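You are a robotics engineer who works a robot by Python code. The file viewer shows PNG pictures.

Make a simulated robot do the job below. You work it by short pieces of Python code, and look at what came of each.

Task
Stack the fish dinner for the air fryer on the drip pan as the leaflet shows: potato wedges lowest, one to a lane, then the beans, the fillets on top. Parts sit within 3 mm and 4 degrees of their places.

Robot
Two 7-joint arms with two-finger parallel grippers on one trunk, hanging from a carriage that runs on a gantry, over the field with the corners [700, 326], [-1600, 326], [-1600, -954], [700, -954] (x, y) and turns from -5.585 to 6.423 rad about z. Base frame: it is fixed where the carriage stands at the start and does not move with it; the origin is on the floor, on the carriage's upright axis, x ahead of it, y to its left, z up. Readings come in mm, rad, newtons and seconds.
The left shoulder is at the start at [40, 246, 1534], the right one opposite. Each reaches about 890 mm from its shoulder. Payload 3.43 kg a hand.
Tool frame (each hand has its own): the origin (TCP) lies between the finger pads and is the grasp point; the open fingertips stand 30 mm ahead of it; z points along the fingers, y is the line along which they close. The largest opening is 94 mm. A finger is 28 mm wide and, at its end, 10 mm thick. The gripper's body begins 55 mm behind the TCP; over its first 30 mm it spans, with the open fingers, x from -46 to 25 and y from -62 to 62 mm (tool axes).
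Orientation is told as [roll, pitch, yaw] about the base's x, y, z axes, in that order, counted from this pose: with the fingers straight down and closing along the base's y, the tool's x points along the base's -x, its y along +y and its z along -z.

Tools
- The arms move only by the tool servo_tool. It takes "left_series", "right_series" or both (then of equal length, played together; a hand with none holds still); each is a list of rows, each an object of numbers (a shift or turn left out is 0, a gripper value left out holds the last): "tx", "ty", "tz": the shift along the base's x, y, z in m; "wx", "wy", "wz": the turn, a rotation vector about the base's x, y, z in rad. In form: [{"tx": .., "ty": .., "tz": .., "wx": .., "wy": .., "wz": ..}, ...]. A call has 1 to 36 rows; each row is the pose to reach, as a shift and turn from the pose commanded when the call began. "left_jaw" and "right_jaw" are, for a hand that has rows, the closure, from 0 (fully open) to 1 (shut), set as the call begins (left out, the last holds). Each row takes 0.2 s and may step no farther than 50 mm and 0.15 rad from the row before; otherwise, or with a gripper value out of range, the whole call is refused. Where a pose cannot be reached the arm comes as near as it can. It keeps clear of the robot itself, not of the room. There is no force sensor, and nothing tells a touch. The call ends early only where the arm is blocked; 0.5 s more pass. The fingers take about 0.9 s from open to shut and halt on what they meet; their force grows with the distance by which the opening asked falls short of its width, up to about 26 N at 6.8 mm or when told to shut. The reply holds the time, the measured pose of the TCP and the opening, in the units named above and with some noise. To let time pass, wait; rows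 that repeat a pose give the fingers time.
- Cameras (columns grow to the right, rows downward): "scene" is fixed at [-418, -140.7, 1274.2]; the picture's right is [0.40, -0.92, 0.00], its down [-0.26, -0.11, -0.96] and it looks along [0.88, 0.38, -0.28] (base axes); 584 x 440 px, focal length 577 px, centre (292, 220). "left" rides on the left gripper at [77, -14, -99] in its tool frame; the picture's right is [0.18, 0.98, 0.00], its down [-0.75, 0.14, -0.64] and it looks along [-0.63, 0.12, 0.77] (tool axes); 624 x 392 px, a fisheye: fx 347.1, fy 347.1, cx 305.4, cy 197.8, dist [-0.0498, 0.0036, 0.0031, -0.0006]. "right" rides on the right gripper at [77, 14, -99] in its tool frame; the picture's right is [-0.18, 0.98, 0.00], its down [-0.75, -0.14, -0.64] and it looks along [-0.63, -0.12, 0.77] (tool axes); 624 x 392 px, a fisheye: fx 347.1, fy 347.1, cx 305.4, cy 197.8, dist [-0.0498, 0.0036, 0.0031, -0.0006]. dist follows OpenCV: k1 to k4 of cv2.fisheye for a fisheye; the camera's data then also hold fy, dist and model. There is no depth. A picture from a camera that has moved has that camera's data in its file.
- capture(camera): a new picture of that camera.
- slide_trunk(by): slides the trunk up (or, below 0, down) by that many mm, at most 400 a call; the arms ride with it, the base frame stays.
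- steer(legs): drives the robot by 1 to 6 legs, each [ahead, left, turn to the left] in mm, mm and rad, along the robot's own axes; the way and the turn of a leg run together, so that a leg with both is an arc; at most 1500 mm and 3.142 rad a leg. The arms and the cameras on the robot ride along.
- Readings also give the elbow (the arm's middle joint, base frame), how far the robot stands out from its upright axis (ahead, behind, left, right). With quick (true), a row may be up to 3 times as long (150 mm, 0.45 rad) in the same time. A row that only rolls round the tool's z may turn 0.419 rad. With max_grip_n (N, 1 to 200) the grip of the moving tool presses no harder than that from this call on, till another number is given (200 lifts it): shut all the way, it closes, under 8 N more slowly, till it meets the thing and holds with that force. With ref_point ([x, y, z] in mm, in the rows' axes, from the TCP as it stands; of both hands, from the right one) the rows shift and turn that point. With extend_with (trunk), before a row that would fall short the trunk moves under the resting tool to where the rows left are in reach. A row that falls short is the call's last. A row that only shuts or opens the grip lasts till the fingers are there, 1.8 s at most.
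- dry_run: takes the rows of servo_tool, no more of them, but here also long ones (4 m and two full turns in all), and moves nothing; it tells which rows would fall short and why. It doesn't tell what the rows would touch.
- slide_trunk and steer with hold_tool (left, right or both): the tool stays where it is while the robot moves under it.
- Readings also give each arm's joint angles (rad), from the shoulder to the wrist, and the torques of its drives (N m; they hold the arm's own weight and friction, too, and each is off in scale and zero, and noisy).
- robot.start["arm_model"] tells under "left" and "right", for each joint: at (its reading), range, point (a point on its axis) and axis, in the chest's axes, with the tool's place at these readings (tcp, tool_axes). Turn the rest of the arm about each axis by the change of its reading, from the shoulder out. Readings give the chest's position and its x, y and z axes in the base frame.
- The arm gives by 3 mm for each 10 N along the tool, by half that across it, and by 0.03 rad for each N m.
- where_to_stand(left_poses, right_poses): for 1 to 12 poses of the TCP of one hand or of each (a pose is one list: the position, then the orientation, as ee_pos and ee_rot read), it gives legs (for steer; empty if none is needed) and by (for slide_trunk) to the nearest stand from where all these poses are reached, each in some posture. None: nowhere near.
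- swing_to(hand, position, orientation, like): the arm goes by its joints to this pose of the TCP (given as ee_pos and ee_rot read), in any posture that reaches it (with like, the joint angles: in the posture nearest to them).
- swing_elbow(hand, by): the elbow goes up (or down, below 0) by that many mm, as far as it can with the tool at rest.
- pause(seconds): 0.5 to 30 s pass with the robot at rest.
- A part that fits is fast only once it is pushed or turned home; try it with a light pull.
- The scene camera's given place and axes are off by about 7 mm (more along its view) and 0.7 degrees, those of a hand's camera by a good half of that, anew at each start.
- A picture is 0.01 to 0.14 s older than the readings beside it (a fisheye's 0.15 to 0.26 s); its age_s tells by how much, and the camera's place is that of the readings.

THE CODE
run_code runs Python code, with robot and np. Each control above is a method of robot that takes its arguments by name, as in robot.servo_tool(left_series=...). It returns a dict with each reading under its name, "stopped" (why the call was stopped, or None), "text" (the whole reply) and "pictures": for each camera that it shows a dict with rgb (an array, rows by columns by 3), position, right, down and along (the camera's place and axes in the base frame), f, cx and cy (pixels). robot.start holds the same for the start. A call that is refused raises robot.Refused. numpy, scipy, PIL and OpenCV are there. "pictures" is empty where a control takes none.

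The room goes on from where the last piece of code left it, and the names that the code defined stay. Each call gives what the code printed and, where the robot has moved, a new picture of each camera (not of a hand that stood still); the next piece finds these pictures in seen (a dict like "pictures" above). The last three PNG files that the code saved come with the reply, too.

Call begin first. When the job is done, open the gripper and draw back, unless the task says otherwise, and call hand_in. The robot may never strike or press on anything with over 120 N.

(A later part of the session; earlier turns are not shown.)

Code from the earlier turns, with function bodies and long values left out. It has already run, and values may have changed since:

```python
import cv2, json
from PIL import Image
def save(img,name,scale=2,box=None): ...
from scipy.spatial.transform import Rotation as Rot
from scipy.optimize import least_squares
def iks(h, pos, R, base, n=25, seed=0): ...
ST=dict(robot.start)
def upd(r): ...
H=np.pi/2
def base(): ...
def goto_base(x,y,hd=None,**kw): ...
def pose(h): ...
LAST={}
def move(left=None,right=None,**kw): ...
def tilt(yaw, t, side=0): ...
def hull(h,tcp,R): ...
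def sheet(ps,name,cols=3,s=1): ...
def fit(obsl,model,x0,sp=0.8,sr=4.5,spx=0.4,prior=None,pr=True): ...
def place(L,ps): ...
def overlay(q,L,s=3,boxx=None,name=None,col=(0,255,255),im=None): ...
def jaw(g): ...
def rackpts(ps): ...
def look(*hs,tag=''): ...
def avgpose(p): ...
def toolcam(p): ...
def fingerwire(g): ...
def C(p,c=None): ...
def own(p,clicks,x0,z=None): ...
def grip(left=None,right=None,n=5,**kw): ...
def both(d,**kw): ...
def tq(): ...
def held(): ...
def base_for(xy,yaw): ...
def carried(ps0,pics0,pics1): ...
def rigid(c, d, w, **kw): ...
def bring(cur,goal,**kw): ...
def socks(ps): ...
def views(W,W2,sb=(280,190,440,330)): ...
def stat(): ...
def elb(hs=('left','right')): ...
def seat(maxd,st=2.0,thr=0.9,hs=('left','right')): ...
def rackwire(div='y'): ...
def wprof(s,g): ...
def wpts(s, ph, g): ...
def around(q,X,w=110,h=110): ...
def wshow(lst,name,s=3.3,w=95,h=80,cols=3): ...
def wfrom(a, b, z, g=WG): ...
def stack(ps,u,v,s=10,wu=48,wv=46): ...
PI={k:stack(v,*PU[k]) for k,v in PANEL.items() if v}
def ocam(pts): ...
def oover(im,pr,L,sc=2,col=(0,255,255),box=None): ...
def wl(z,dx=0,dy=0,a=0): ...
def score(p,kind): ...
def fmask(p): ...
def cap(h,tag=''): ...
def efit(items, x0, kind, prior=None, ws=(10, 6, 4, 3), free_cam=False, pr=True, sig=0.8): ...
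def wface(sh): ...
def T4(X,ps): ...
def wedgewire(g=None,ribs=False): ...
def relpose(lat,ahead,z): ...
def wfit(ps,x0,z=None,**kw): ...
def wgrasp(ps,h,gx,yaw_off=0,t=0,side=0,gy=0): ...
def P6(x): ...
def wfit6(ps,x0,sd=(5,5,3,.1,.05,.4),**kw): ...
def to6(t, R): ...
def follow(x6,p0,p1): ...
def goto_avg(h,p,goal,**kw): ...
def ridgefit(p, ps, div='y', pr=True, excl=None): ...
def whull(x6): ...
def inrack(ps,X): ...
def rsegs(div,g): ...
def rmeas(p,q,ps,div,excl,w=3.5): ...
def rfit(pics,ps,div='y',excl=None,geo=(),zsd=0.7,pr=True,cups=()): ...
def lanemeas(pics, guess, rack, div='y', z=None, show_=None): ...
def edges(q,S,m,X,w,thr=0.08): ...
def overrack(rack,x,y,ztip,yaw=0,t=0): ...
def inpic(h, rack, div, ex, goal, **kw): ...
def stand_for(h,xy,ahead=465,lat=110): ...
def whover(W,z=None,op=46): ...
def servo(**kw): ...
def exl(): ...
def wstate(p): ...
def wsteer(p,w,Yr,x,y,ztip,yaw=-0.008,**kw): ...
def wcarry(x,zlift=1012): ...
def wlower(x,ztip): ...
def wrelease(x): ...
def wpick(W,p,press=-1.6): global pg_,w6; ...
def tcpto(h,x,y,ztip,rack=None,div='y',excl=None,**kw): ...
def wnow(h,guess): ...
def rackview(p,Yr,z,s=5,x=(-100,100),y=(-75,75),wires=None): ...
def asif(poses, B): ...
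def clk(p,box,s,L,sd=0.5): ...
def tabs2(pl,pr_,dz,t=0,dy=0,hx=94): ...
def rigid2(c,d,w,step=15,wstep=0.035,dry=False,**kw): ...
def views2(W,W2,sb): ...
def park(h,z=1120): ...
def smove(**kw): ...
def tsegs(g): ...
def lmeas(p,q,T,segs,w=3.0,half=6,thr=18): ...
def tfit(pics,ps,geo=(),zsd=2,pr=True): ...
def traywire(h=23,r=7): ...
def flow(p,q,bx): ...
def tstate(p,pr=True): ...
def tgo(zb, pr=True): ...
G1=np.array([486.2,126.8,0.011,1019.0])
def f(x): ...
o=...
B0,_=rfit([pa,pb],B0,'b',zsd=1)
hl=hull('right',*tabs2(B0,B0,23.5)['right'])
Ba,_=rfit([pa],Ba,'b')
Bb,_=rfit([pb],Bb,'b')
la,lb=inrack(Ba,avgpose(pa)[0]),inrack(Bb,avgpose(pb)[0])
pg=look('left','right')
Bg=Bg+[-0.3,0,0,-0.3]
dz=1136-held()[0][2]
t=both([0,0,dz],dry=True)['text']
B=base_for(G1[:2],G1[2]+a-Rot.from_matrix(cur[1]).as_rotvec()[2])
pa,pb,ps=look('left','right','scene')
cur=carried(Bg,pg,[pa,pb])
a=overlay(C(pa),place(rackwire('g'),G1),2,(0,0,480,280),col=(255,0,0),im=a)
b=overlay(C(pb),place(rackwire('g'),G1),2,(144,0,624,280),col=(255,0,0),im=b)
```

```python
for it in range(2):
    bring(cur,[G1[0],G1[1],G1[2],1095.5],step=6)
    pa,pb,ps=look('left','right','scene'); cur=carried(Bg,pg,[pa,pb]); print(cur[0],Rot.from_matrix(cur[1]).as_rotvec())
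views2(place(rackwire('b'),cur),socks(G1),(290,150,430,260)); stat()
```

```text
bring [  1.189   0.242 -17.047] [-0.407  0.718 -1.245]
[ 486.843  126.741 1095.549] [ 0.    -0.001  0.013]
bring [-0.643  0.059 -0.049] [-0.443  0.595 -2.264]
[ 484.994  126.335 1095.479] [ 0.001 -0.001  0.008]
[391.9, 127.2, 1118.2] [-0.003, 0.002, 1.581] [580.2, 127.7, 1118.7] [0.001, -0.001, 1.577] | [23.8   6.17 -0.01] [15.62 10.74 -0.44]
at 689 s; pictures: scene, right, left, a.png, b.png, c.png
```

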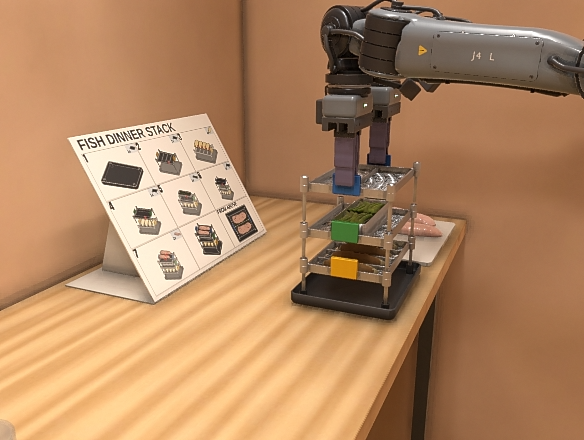

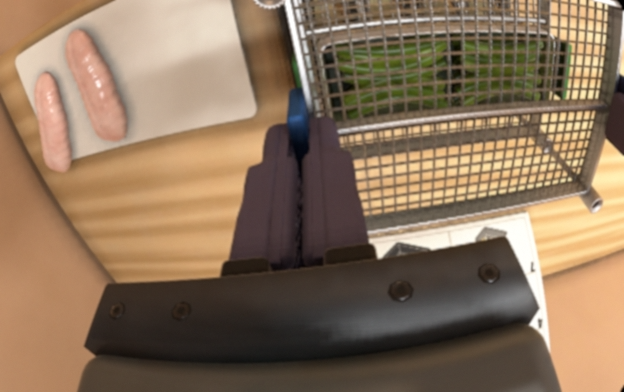

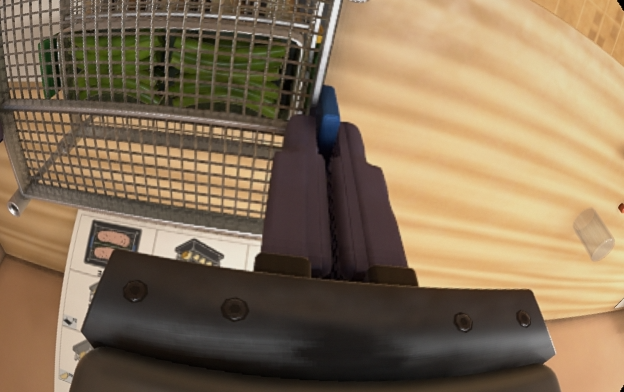

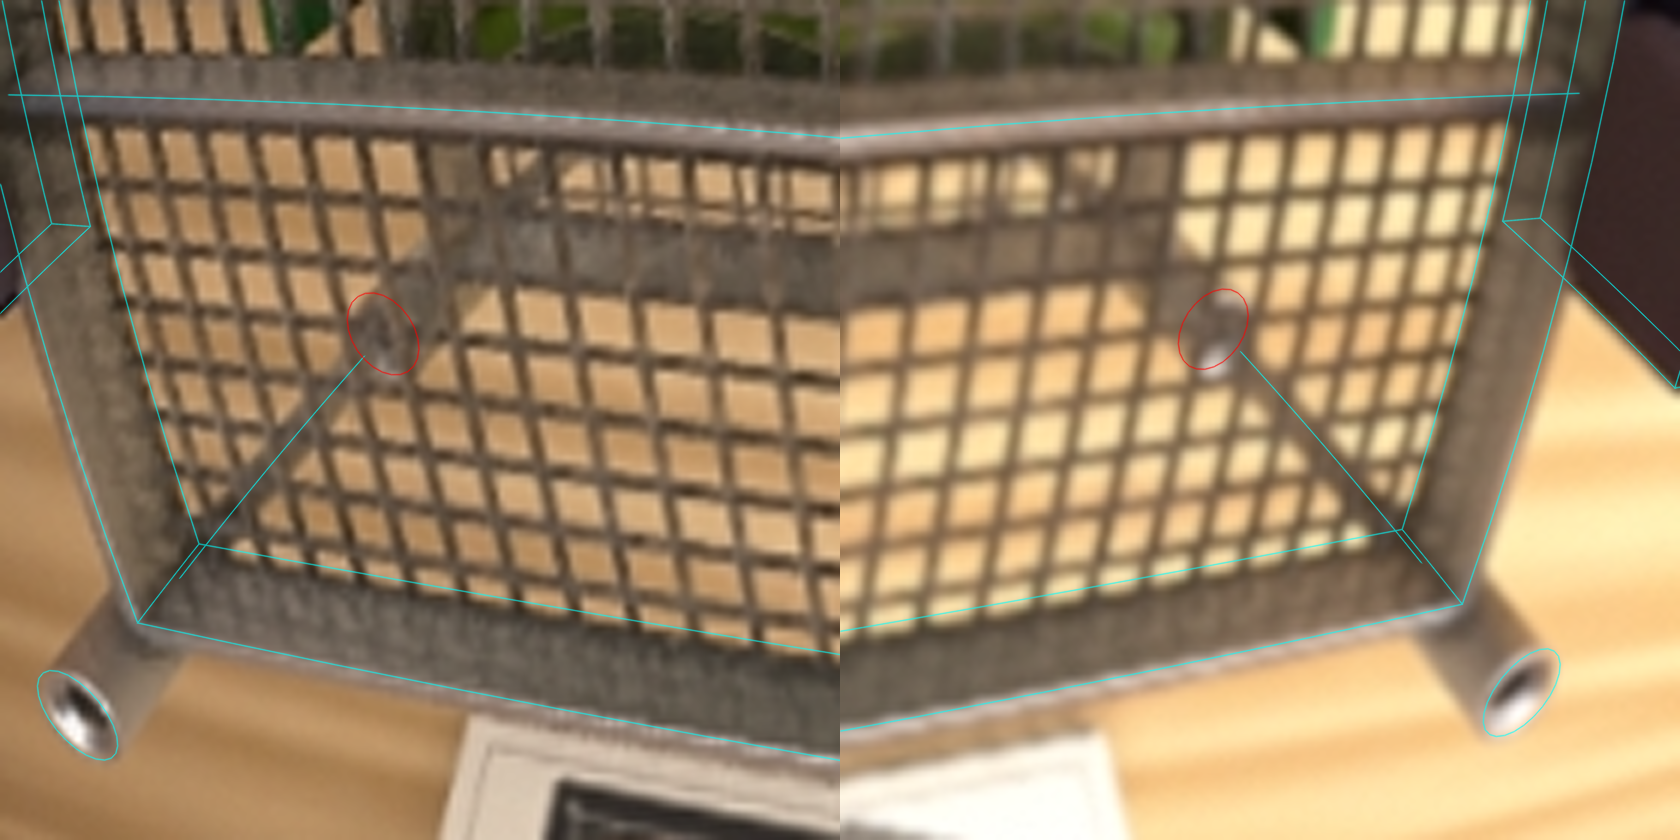

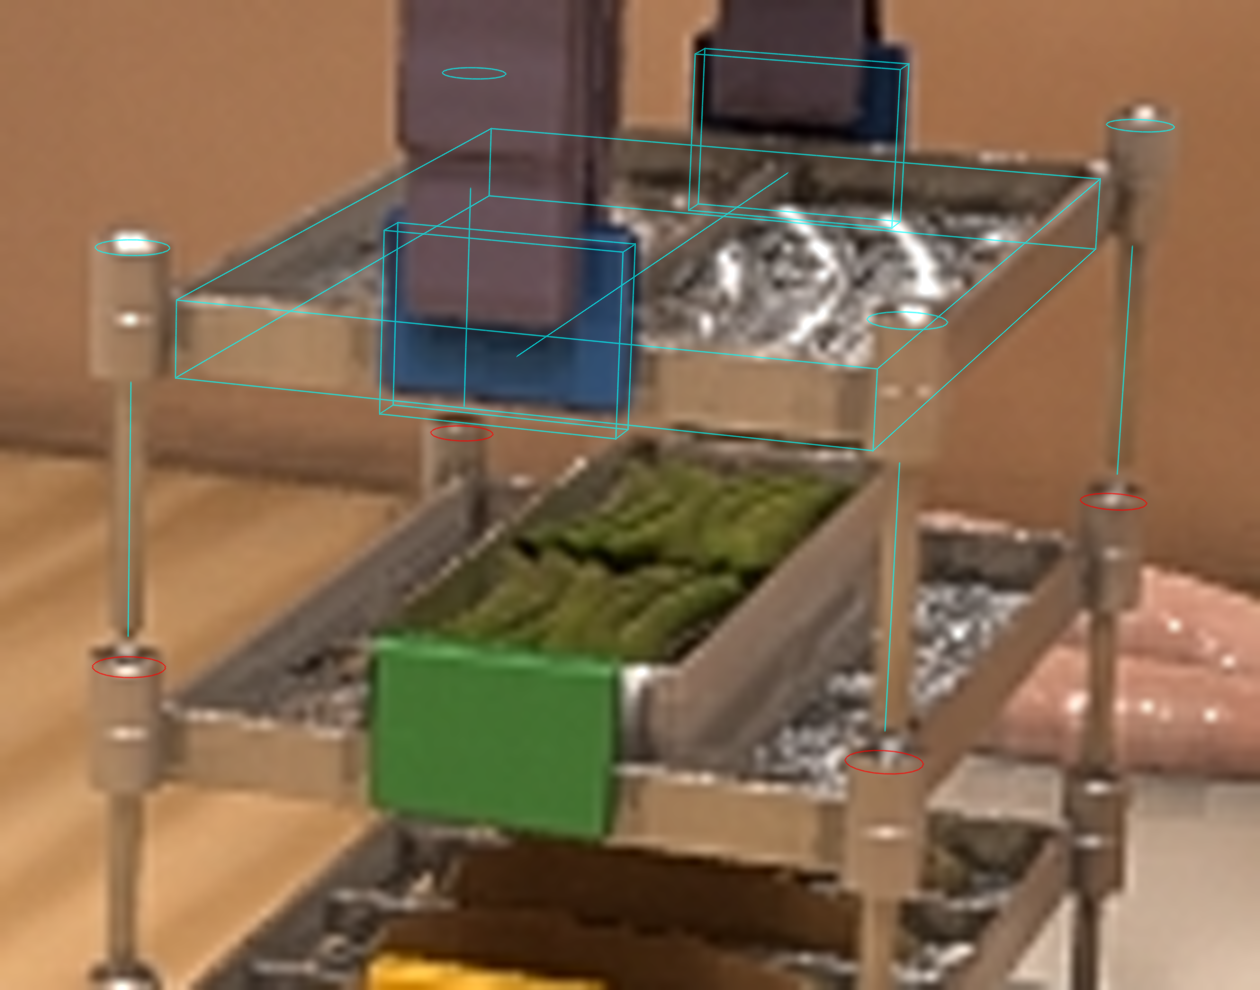

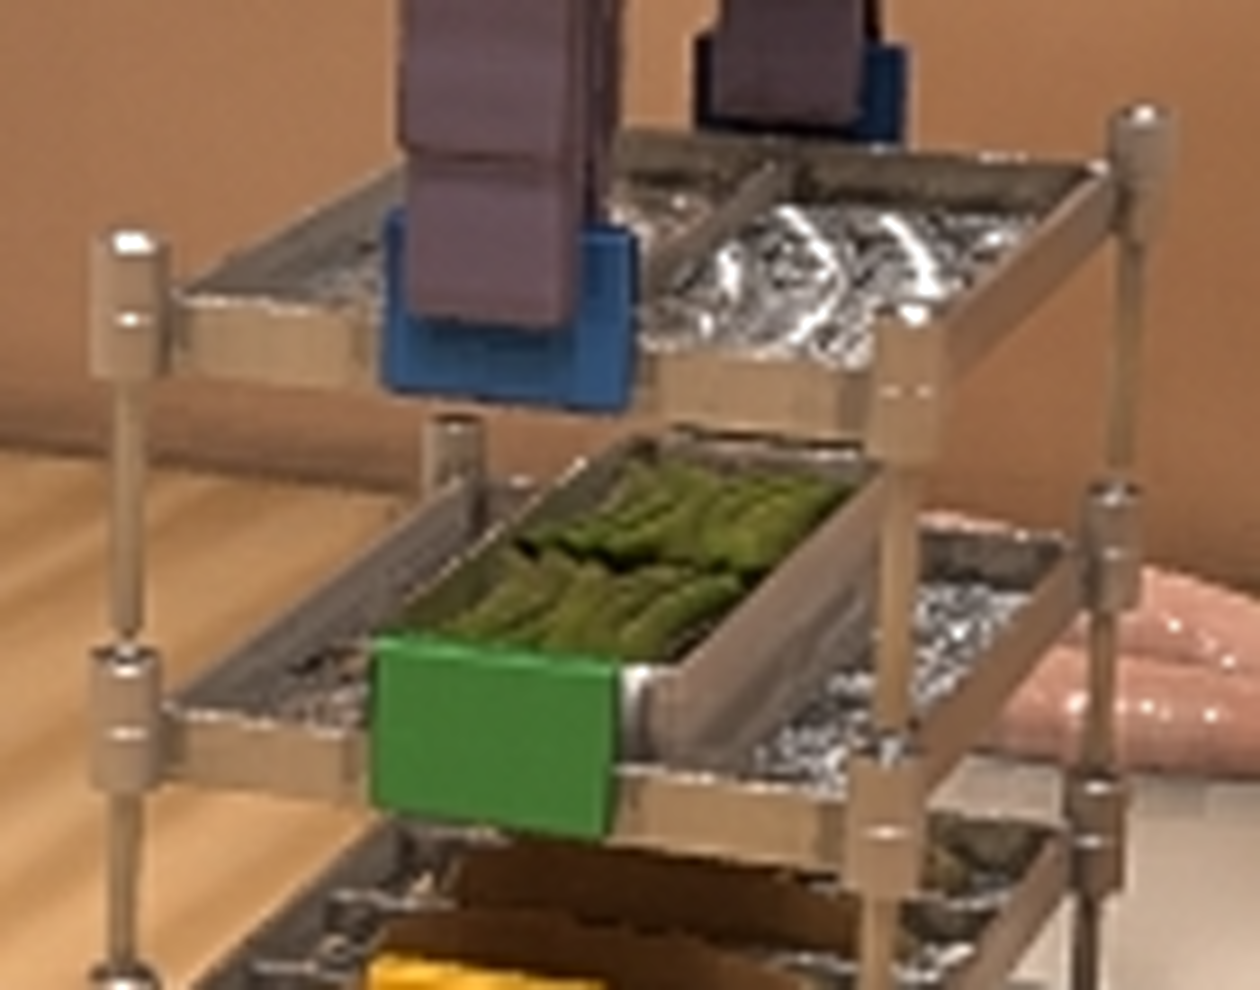

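```python
both([0.4,0.6,0])
hit=seat(22)
pa,pb,ps=look('left','right','scene'); cur=carried(Bg,pg,[pa,pb]); print(hit,cur[0],Rot.from_matrix(cur[1]).as_rotvec())
save(ps,'c.png',9,(290,160,430,290)); stat()
```

```text
2.0 [1115.1, 1116.3] [0.32 0.64]
4.0 [1115.1, 1116.5] [0.43 0.53]
6.0 [1111.4, 1113.9] [-0.07  0.54]
8.0 [1111.1, 1110.9] [-0.26 -0.29]
10.0 [1108.4, 1109.8] [-0.43  1.4 ]
12.0 [1106.8, 1108.4] [-0.35  0.56]
14.0 [1104.9, 1104.3] [-0.18  1.62]
16.0 [1103.2, 1103.6] [-0.23  1.46]
18.0 [1102.7, 1103.7] [-0.5  -0.11]
20.0 [1102.7, 1103.7] [-2.07 -1.91]
True [ 486.931  127.974 1079.454] [-0.003  0.001  0.009]
[392.7, 128.3, 1101.8] [-0.001, 0.005, 1.58] [582.7, 129.5, 1102.9] [0.001, 0.004, 1.579] | [19.93  3.95  0.98] [13.64  7.79  0.22]
at 696 s; pictures: scene, right, left, c.png
```

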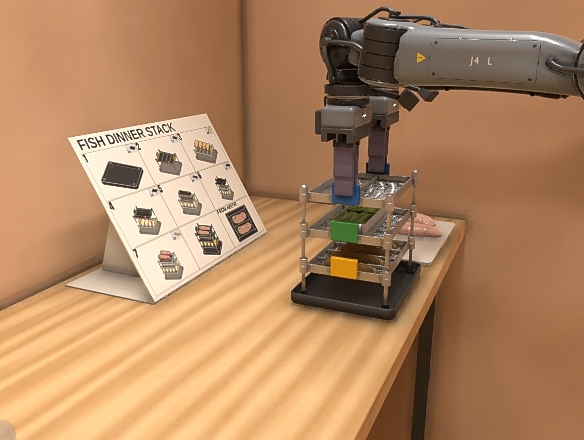

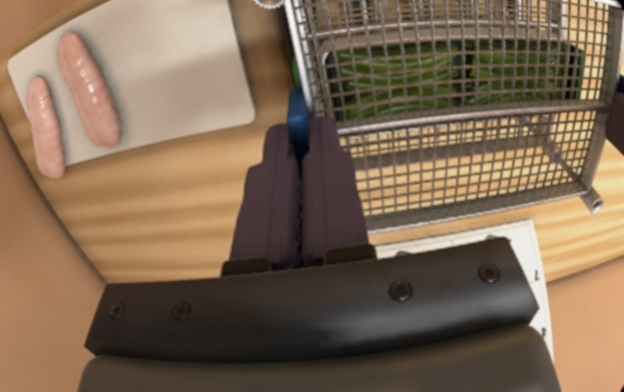

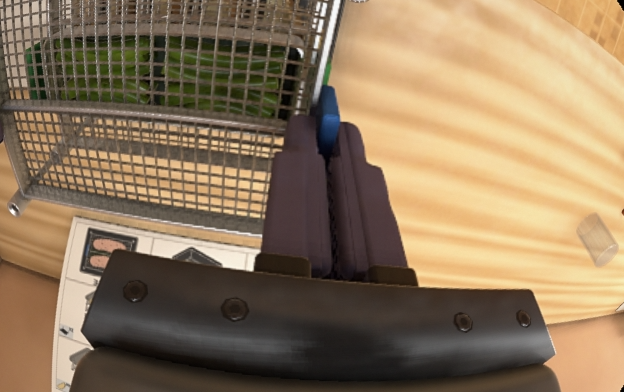

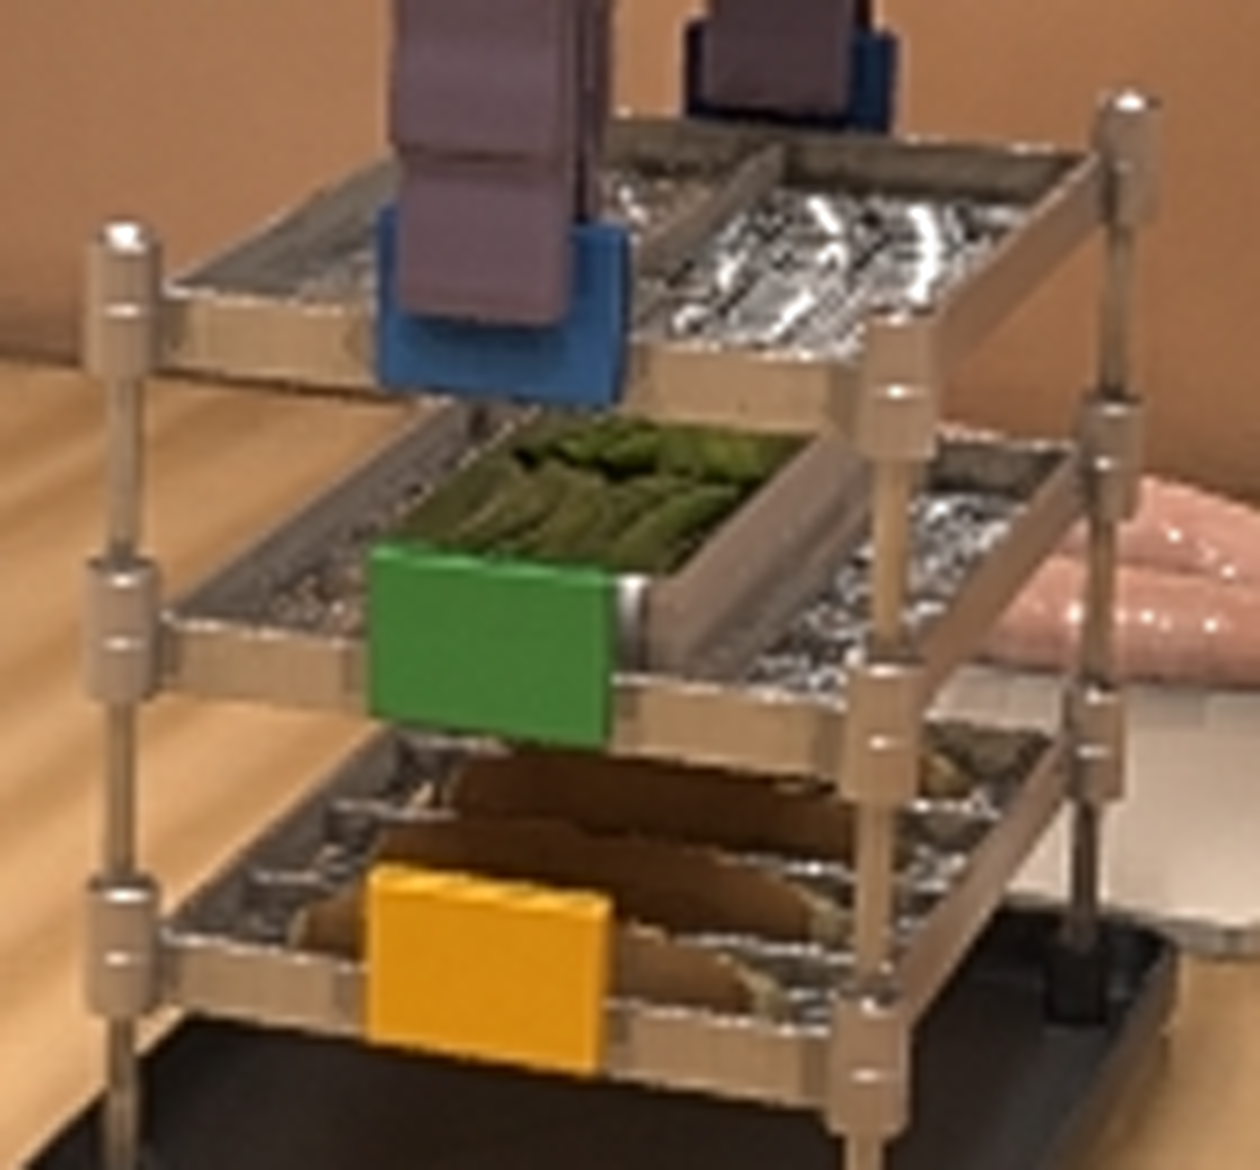

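```python
both([-0.3,-0.8,3]); stat()
grip(jaw(36),jaw(36),n=6); both([0,0,24],step=8)
smove(**tabs2([486.5,127,0.011,1079],[486.5,127,0.011,1079],52,0,dy=0))
pa,pb,ps=look('left','right','scene')
B1,_=rfit([pa,pb],[G1[0],G1[1],G1[2],1079],'b',zsd=3)
rfit([pa],B1,'b',zsd=3); rfit([pb],B1,'b',zsd=3)
a=overlay(C(pa),place(rackwire('b'),B1),2,(0,0,480,280)); b=overlay(C(pb),place(rackwire('b'),B1),2,(144,0,624,280)); Image.fromarray(np.hstack([a,b])).save('a.png')
Image.fromarray(np.clip(PI['p9'],0,255).astype(np.uint8)).save('b.png'); Image.fromarray(np.clip(PI['p7'],0,255).astype(np.uint8)).save('c.png')
```

```text
[391.7, 126.9, 1103.4] [-0.001, 0.001, 1.58] [581.9, 129.0, 1103.0] [0.001, 0.0, 1.579] | [21.63  5.65  0.33] [15.1  10.42 -0.36]
rack [ 486.901  126.7      0.008 1079.395] [9, 8] rms 0.55
rack [ 486.591  127.24     0.008 1077.649] [9] rms 0.52
rack [ 487.04   126.728    0.008 1080.004] [8] rms 0.08
at 701 s; pictures: scene, right, left, a.png, b.png, c.png
```

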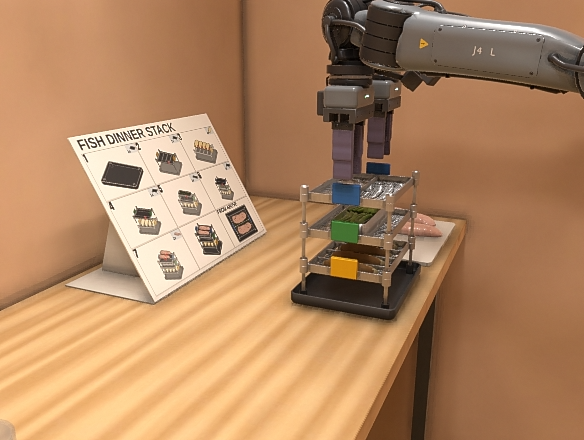

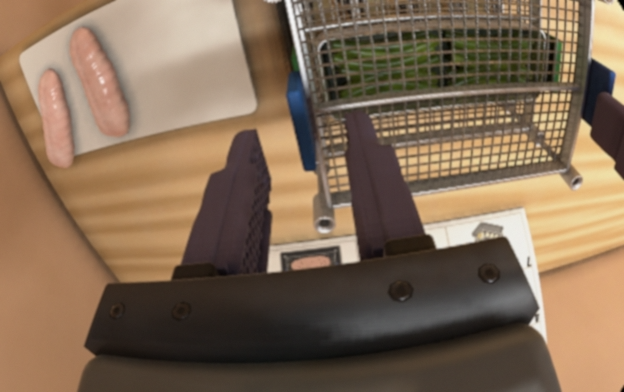

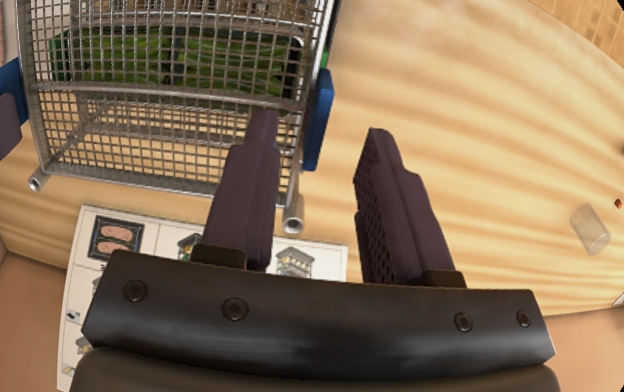

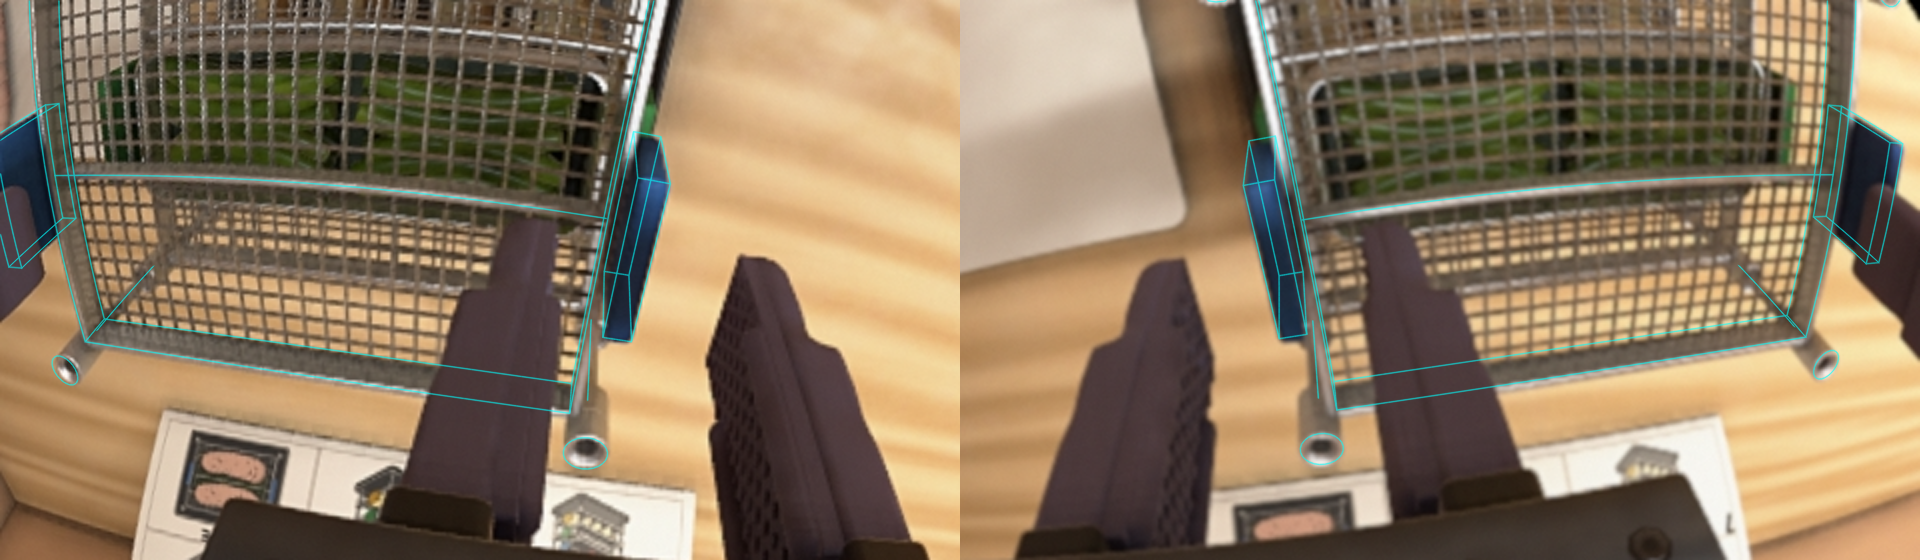

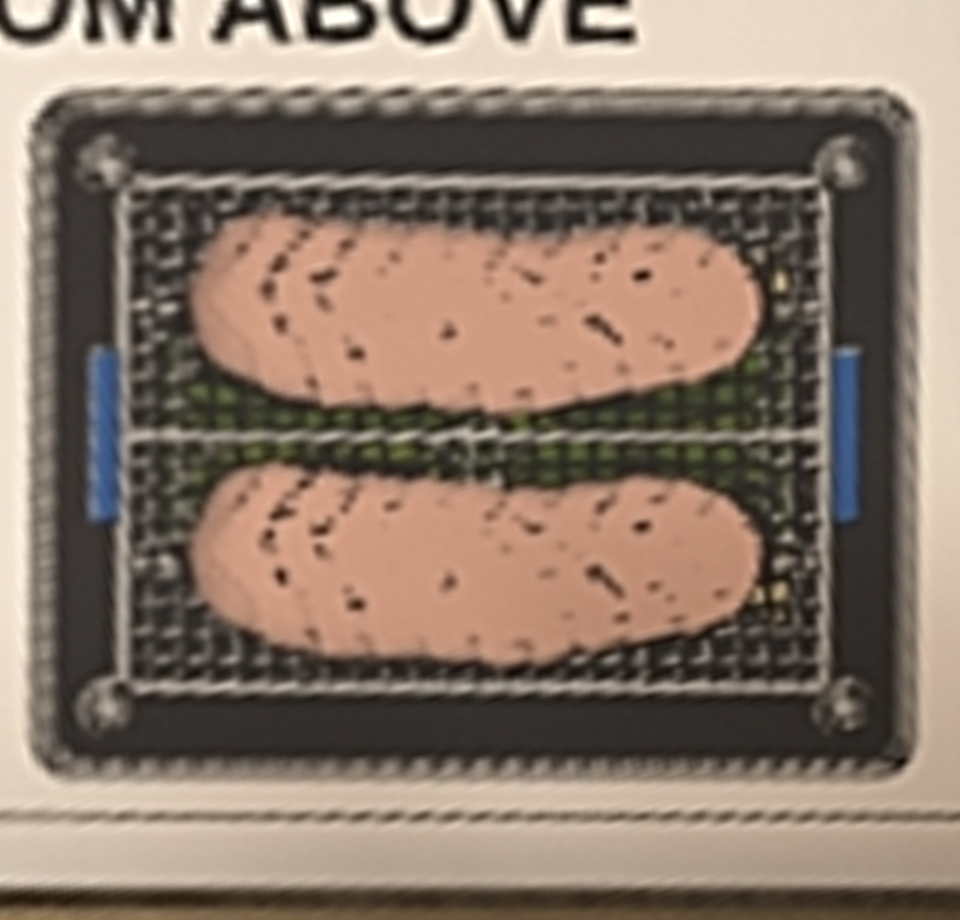

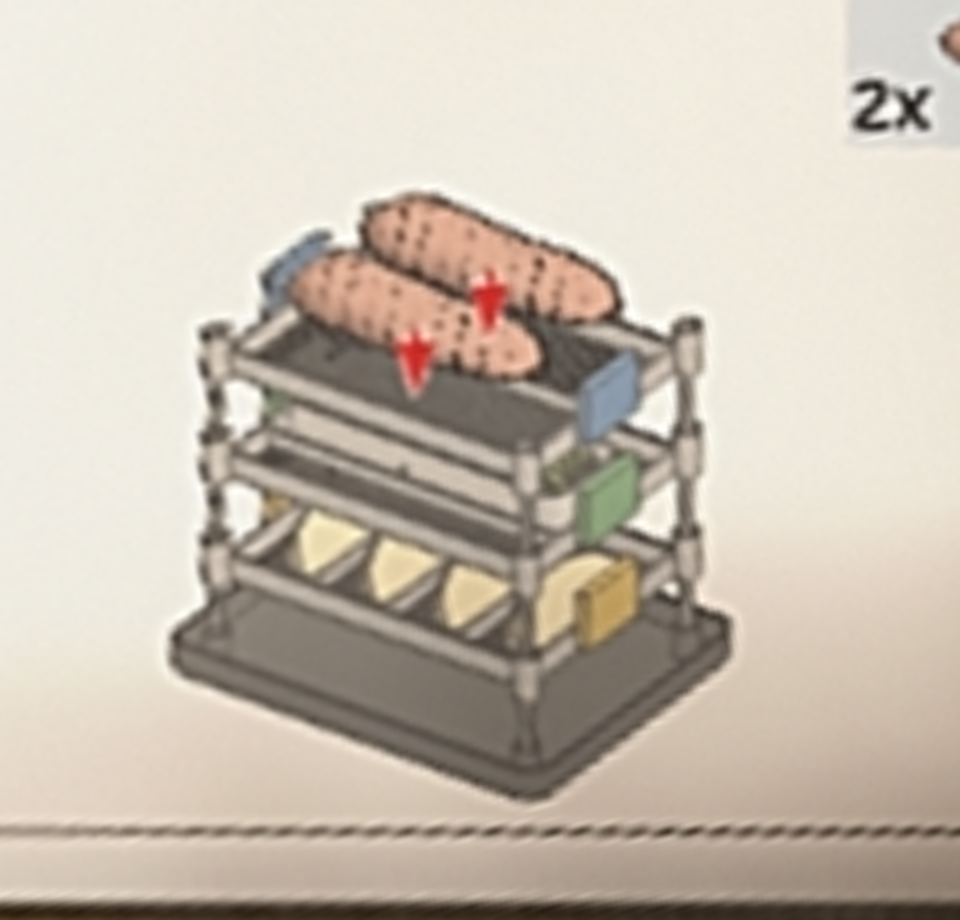

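```python
B1=np.array([486.8,126.8,0.008,1079.2])
im=PI['p9'].astype(np.float32); g=cv2.GaussianBlur(im.mean(2),(0,0),2)
def ridge(prof,c,w=14):
    k=np.arange(c-w,c+w+1); v=prof[k]; lo=max(v[:w].min(),v[w:].min()); ww=np.clip(v-(lo+v.max())/2,0,None); return (ww*k).sum()/ww.sum()
L={}
for n,c,rs in (('L',122,[(200,330),(540,670)]),('R',824,[(200,330),(540,670)])): L[n]=[(ridge(g[a:b].mean(0),c),(a+b)/2) for a,b in rs]
for n,c in (('T',181),('M',436),('B',688)): L[n]=[((a+b)/2,ridge(g[:,a:b].mean(1),c)) for a,b in [(140,360),(580,800)]]
print(L)
def f(x):
    A=x.reshape(2,3); r=[]
    for n,ax,val in (('L',0,-89.04),('R',0,89.04),('T',1,64.06),('M',1,0),('B',1,-64.06)):
        r+=[A[ax]@[u,v,1]-val for u,v in L[n]]
    return r
s=least_squares(f,[.25,0,-118,0,-.25,108]); A9=s.x.reshape(2,3); print(A9,s.fun.round(2))
print([(A9@[u,v,1]).round(1) for u,v in [(106,162),(841,164),(105,707),(840,708)]])
red=cv2.GaussianBlur(im[...,0],(0,0),2.5)-cv2.GaussianBlur(im[...,1],(0,0),2.5)
mk=(red>32).astype(np.uint8); mk[:190]=0; mk[680:]=0; mk[:,:140]=0; mk[:,800:]=0; mk=cv2.morphologyEx(mk,cv2.MORPH_CLOSE,np.ones((7,7),np.uint8))
cs=sorted(cv2.findContours(mk,cv2.RETR_EXTERNAL,cv2.CHAIN_APPROX_NONE)[0],key=cv2.contourArea)[-2:]
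from scipy.ndimage import gaussian_filter1d
OUT=[]
for c in cs:
    X=np.c_[c[:,0].astype(float),np.ones(len(c))]@A9.T; X=gaussian_filter1d(X,8,axis=0,mode='wrap'); OUT.append(X)
    m=cv2.moments(X.astype(np.float32)); print('bbox',X.min(0).round(1),X.max(0).round(1),'mid',((X.min(0)+X.max(0))/2).round(2),'centroid',round(m['m10']/m['m00'],2),round(m['m01']/m['m00'],2),'ang',0.5*np.arctan2(2*m['mu11'],m['mu20']-m['mu02']))
v=np.clip(im,0,255).astype(np.uint8).copy(); cv2.drawContours(v,cs,-1,(0,255,255),1); save(v,'a.png',1.6,(60,130,900,740))
```

```text
{'L': [(np.float64(122.7164548795713), 265.0), (np.float64(122.51352215428398), 605.0)], 'R': [(np.float64(823.7521252011376), 265.0), (np.float64(823.3504907985948), 605.0)], 'T': [(250.0, np.float64(181.44256704368138)), (690.0, np.float64(181.56280749097007))], 'M': [(250.0, np.float64(435.7135181751838)), (690.0, np.float64(435.62387854596545))], 'B': [(250.0, np.float64(686.5489254972896)), (690.0, np.float64(686.437996265083))]}
[[   0.254    0.    -120.29 ]
 [  -0.      -0.254  110.256]] [-0.01  0.01  0.01 -0.01  0.16  0.12 -0.29 -0.27  0.13  0.15]
[array([-93.3,  69.2]), array([93.4, 68.6]), array([-93.5, -69.1]), array([ 93.3, -69.4])]
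bbox [-70.4 -57.5] [72.3 -8.3] mid [  0.92 -32.93] centroid -0.96 -32.75 ang -0.011804554727786814
bbox [-70.4   6.1] [72.4 55.4] mid [ 1.04 30.77] centroid -0.85 30.9 ang -0.011673040552225226
at 701 s; pictures: a.png
```

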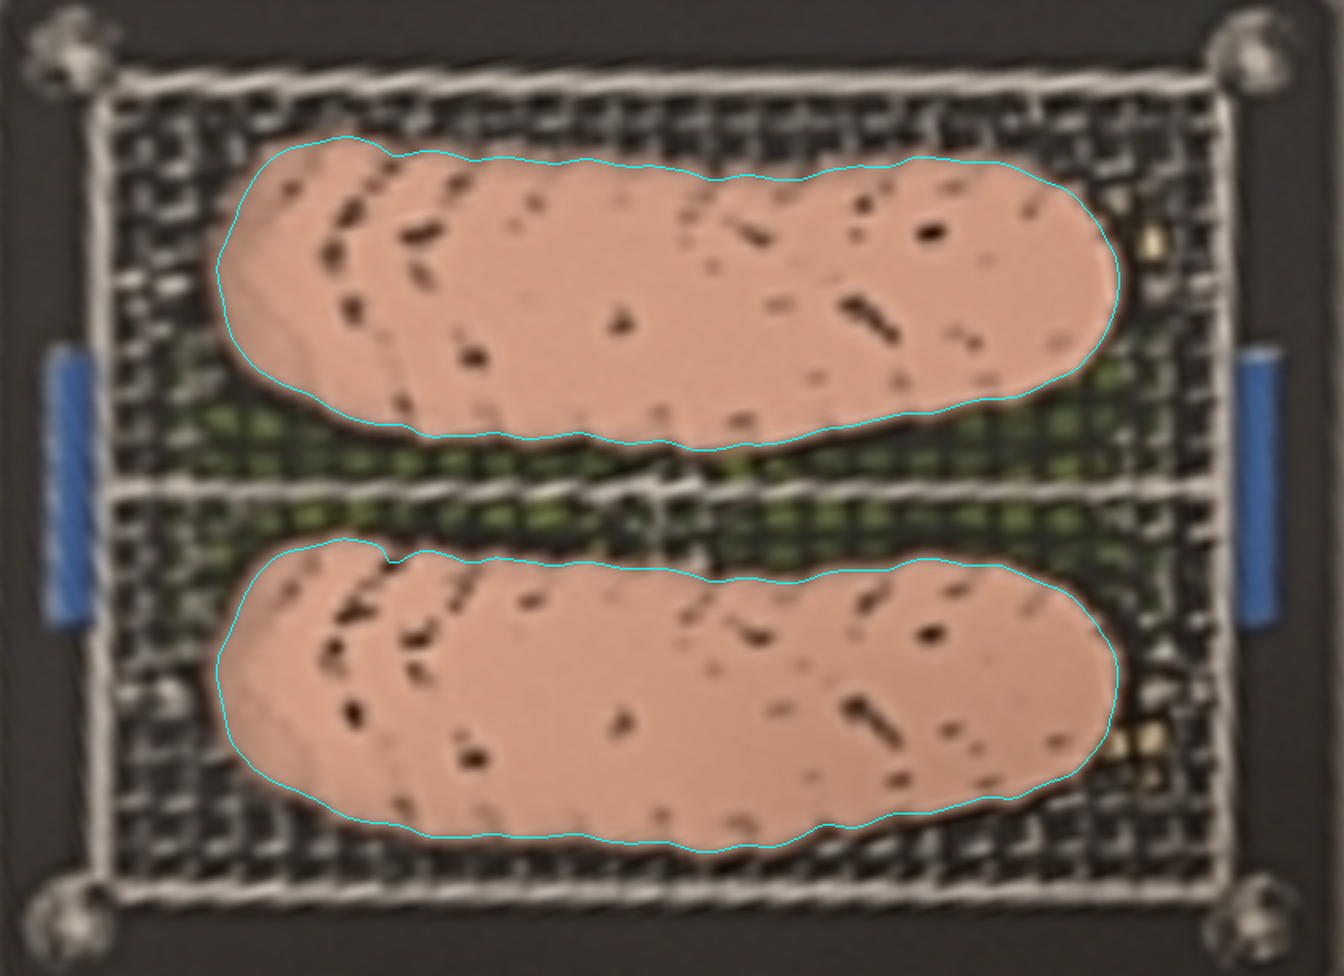

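```python
def park(h,z=1160): return (relpose(320 if h=='left' else -320,530,z),tilt(base()[2],0.35))
both([0,0,8])
print(ST['left_joint angles'],ST['right_joint angles'])
smove(left=(pose('left')[0]+[-30,25,20],tilt(H,0.3)))
smove(left=park('left'),left_jaw=0)
smove(right=(pose('right')[0]+[110,15,5],tilt(H,0.15)),right_jaw=0)
print(ST['left_joint angles'],ST['right_joint angles'],pose('left')[0],pose('right')[0],ST['stands out'])
for lat,ah in [(130,560),(130,590),(180,580),(200,600)]:
    for yaw in (np.pi,):
        s=iks('right',[486,127,1133],tilt(yaw,0),(486-lat,127-ah,H,1534),n=20); s=[a for a in s if a[1][2]<1330]; s.sort(key=lambda a:a[1][0])
        print(lat,ah,[(a[0].round(2).tolist(),a[1].round().tolist()) for a in s[::max(1,len(s)//2)]])
```

```text
[0.569, -0.182, -0.141, 1.225, -0.295, -1.827, 0.517] [0.56, -0.148, -0.187, 1.246, -0.093, -1.824, 0.314]
[0.232, -0.106, 0.368, 1.826, -0.469, -1.691, 0.094] [0.482, -0.035, -0.024, 1.4, -0.15, -1.737, 0.175] [ 159.3   69.2 1158.2] [ 690.3  141.8 1141.9] [641.0, 94.0, 382.0, 305.0]
130 560 [([0.57, -0.29, 0.29, 1.23, -1.19, -2.0, -0.51], [514.0, -190.0, 1275.0]), ([0.46, -0.08, -0.23, 1.41, 0.09, -1.88, -1.41], [567.0, -217.0, 1245.0]), ([0.64, 0.04, -0.67, 1.22, 1.22, -2.01, -2.21], [596.0, -170.0, 1277.0])]
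130 590 [([0.71, -0.21, 0.25, 1.0, -1.27, -1.9, -0.37], [539.0, -184.0, 1300.0]), ([0.76, -0.21, 0.3, 0.9, -1.46, -1.93, -0.2], [540.0, -171.0, 1313.0]), ([0.62, -0.06, -0.43, 1.18, 0.79, -1.85, -1.95], [569.0, -204.0, 1276.0])]
180 580 [([0.67, -0.22, 0.42, 1.1, -1.34, -2.01, -0.47], [490.0, -183.0, 1291.0]), ([0.5, -0.09, -0.01, 1.35, -0.26, -1.86, -1.26], [521.0, -225.0, 1252.0])]
200 600 [([0.65, -0.12, 0.25, 1.12, -0.97, -1.87, -0.75], [499.0, -205.0, 1283.0]), ([0.63, -0.12, 0.23, 1.15, -0.9, -1.86, -0.81], [500.0, -209.0, 1280.0]), ([0.78, -0.12, 0.4, 0.9, -1.47, -1.94, -0.32], [502.0, -175.0, 1314.0])]
at 707 s; pictures: scene, right, left
```

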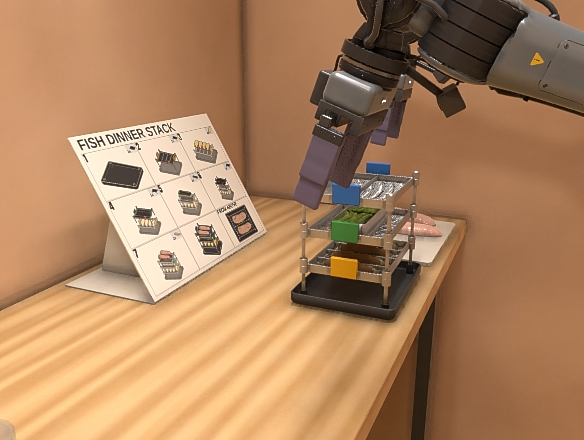

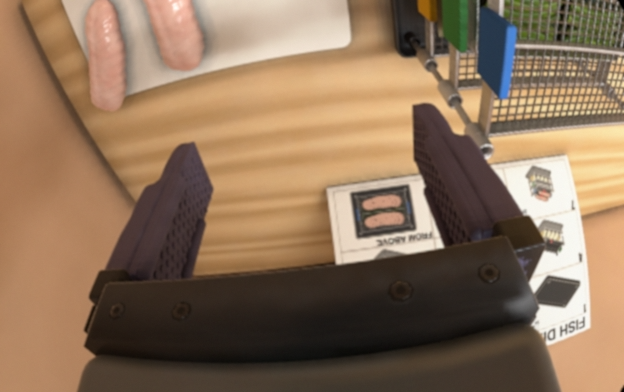

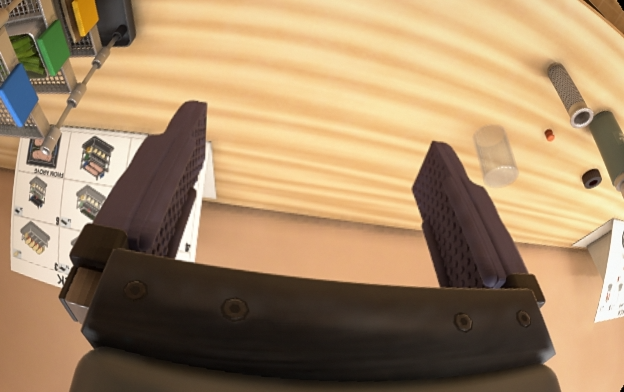

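```python
goto_base(560,-440,H)
smove(right=([740,110,1030],tilt(H,0)))
smove(right=([740,110,1030],tilt(np.pi,0)))
print(ST['right_joint angles'])
print(move(right=([720,150,1135],tilt(np.pi,0)),dry=True)['text'])
FV2=[look('right')]
smove(right=([740,110,1030],tilt(H,0)))
goto_base(640,-380,np.radians(80))
print(base(),ST['stands out'],ST['right_elbow'],pose('right')[0],pose('left')[0],ST['left_elbow'])
```

```text
[0.442, -0.026, 0.009, 1.159, -0.855, -1.609, -0.716]
every row is in reach
(np.float64(638.7), np.float64(-380.7), np.float64(1.3974275303794772), np.float64(1534.4)) [594.0, 94.0, 382.0, 306.0] [894.1, -232.5, 1227.9] [ 909.3  128.1 1029.6] [ 415.1  196.9 1158.4] [444.6, -195.2, 1213.0]
at 718 s; pictures: scene, right, left
```

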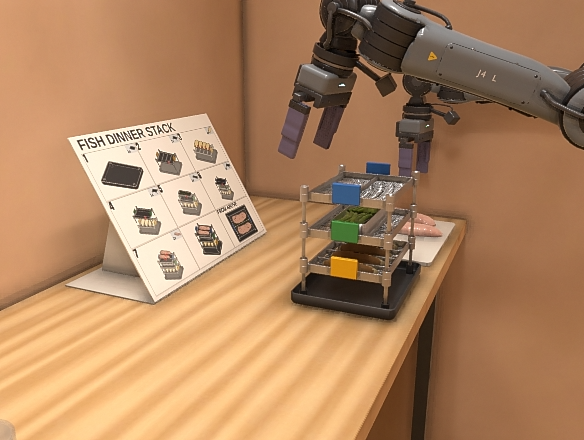

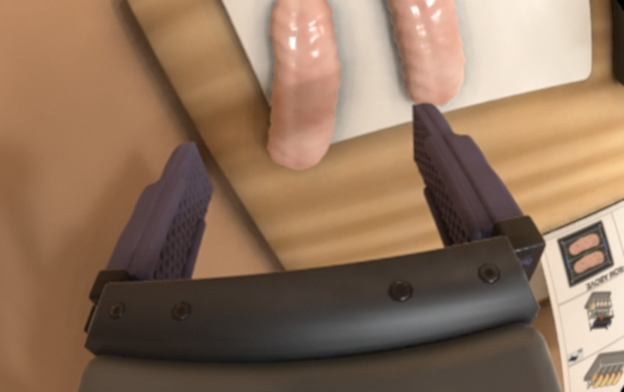

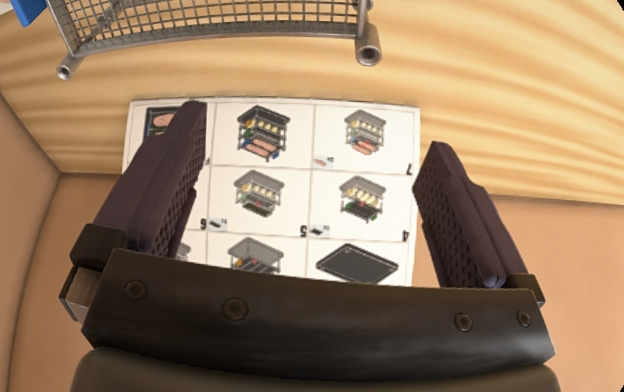

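```python
FV2.append(look('right'))
for pos,R_ in [([895,125,1000],tilt(H,-0.2)),([822,90,1000],tilt(H,-0.2)),([825,80,965],tilt(H,-0.1)),([800,95,975],tilt(H-0.9,0.25)),([815,10,945],tilt(H,0.6))]:
    hl=hull('right',np.array(pos,float),R_); print(hl.min(0).round(),hl.max(0).round())
    try:
        smove(right=(pos,R_),step=25); FV2.append(look('right'))
    except RuntimeError as e: print(e)
sheet([cv2.resize(p['rgb'][0:280,110:530],None,fx=1.5,fy=1.5,interpolation=cv2.INTER_CUBIC) for p in FV2[1:]],'a.png',3)
print(ST['right_elbow'])
```

```text
[830.  36. 968.] [ 960.  192. 1149.]
[757.   1. 968.] [ 887.  157. 1149.]
[760. -18. 934.] [ 890.  137. 1105.]
[669.   3. 942.] [ 865.  165. 1093.]
[ 750. -151.  912.] [ 880.   38. 1062.]
STOPPED stopped in row 7 (right hand): the arm was blocked; the commanded pose is now the measured one
>> stopped in row 7 (right hand): the arm was blocked; the commanded pose is now the measured one
move fell short
[952.1, -343.5, 1201.4]
at 729 s; pictures: scene, right, a.png
```

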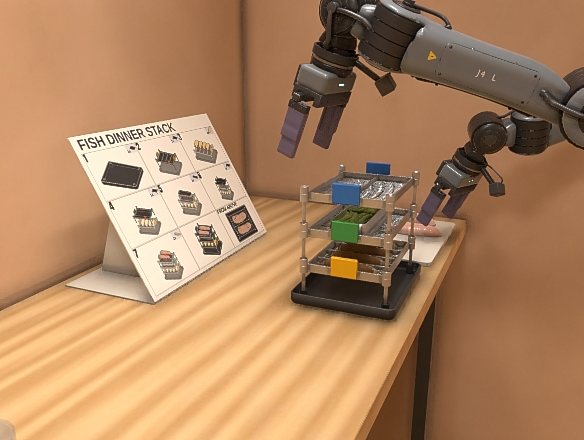

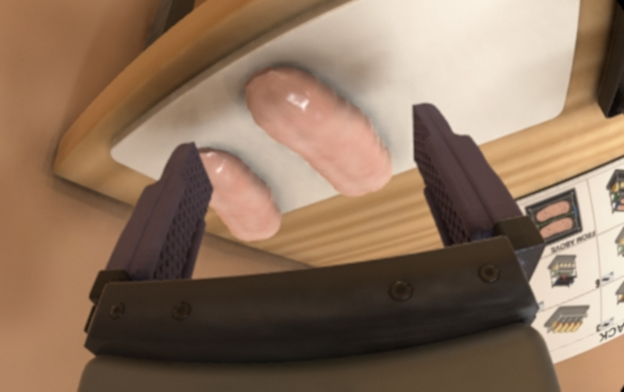

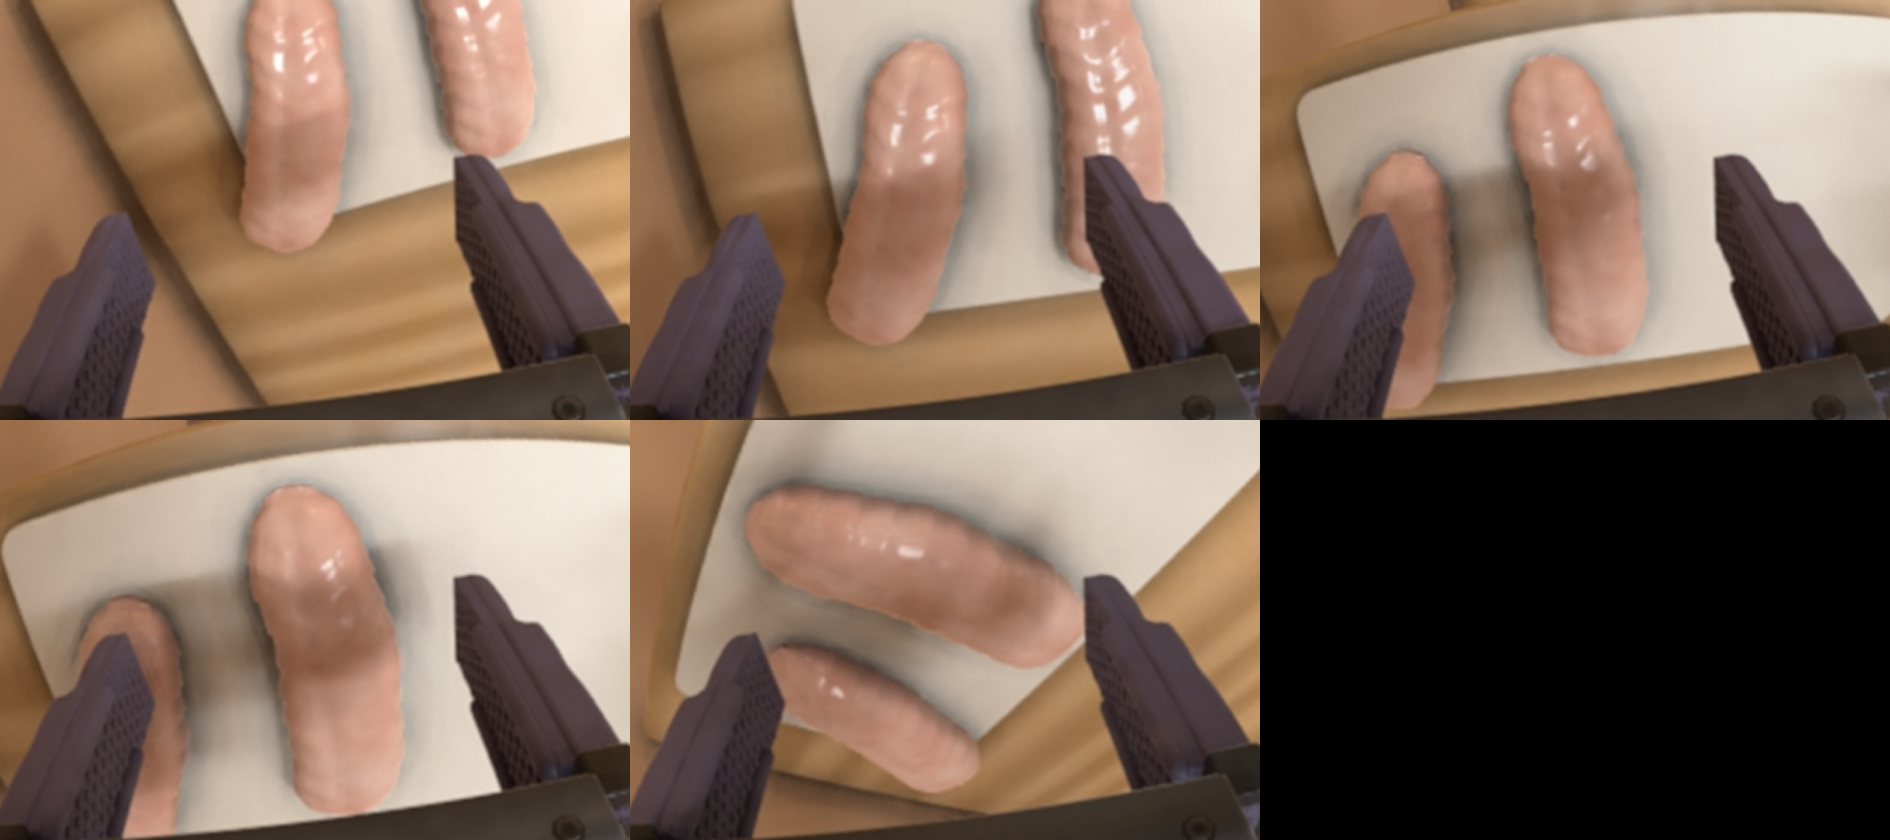

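```python
print(LAST if not isinstance(LAST,dict) else {k:(v['text'] if isinstance(v,dict) and 'text' in v else None) for k,v in LAST.items()} if 'text' not in LAST else LAST['text'])
r=upd(robot.pause(seconds=0.5)); print(r['text']); print(base())
ps=look('scene'); save(ps,'a.png',3,(380,40,584,300))
```

```text
{}
time: 730.0
left_ee_pos: [415.4, 196.4, 1158.5]
left_ee_rot: [-0.004, -0.35, 1.403]
left_finger_gap: 93.8
left_joint angles: [0.232, -0.106, 0.368, 1.826, -0.469, -1.691, 0.094]
left_joint torques: [15.51, 1.69, -1.75, 5.48, 0.05, 0.25, 0.04]
left_elbow: [446.3, -197.9, 1211.1]
right_ee_pos: [805.8, 42.9, 957.3]
right_ee_rot: [0.05, -0.456, 1.184]
right_finger_gap: 93.8
right_joint angles: [0.08, 0.236, -0.799, 1.539, 0.34, -1.124, 0.705]
right_joint torques: [6.47, 0.19, 3.11, 9.75, 0.66, 0.33, -0.06]
right_elbow: [952.1, -343.5, 1201.4]
trunk travel left (down, up): [-767.0, 14.0]
robot x, y, heading: [637.7, -380.6, 1.397]
stands out: [554.0, 94.0, 383.0, 382.0]
chest position: [638.5, -380.2, 1534.4]
chest axes: [[0.1728, 0.985, 0.0003], [-0.985, 0.1728, 0.0007], [0.0007, -0.0004, 1.0]]
(np.float64(638.5), np.float64(-380.2), np.float64(1.3971320401392557), np.float64(1534.4))
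at 731 s; pictures: scene, a.png
```

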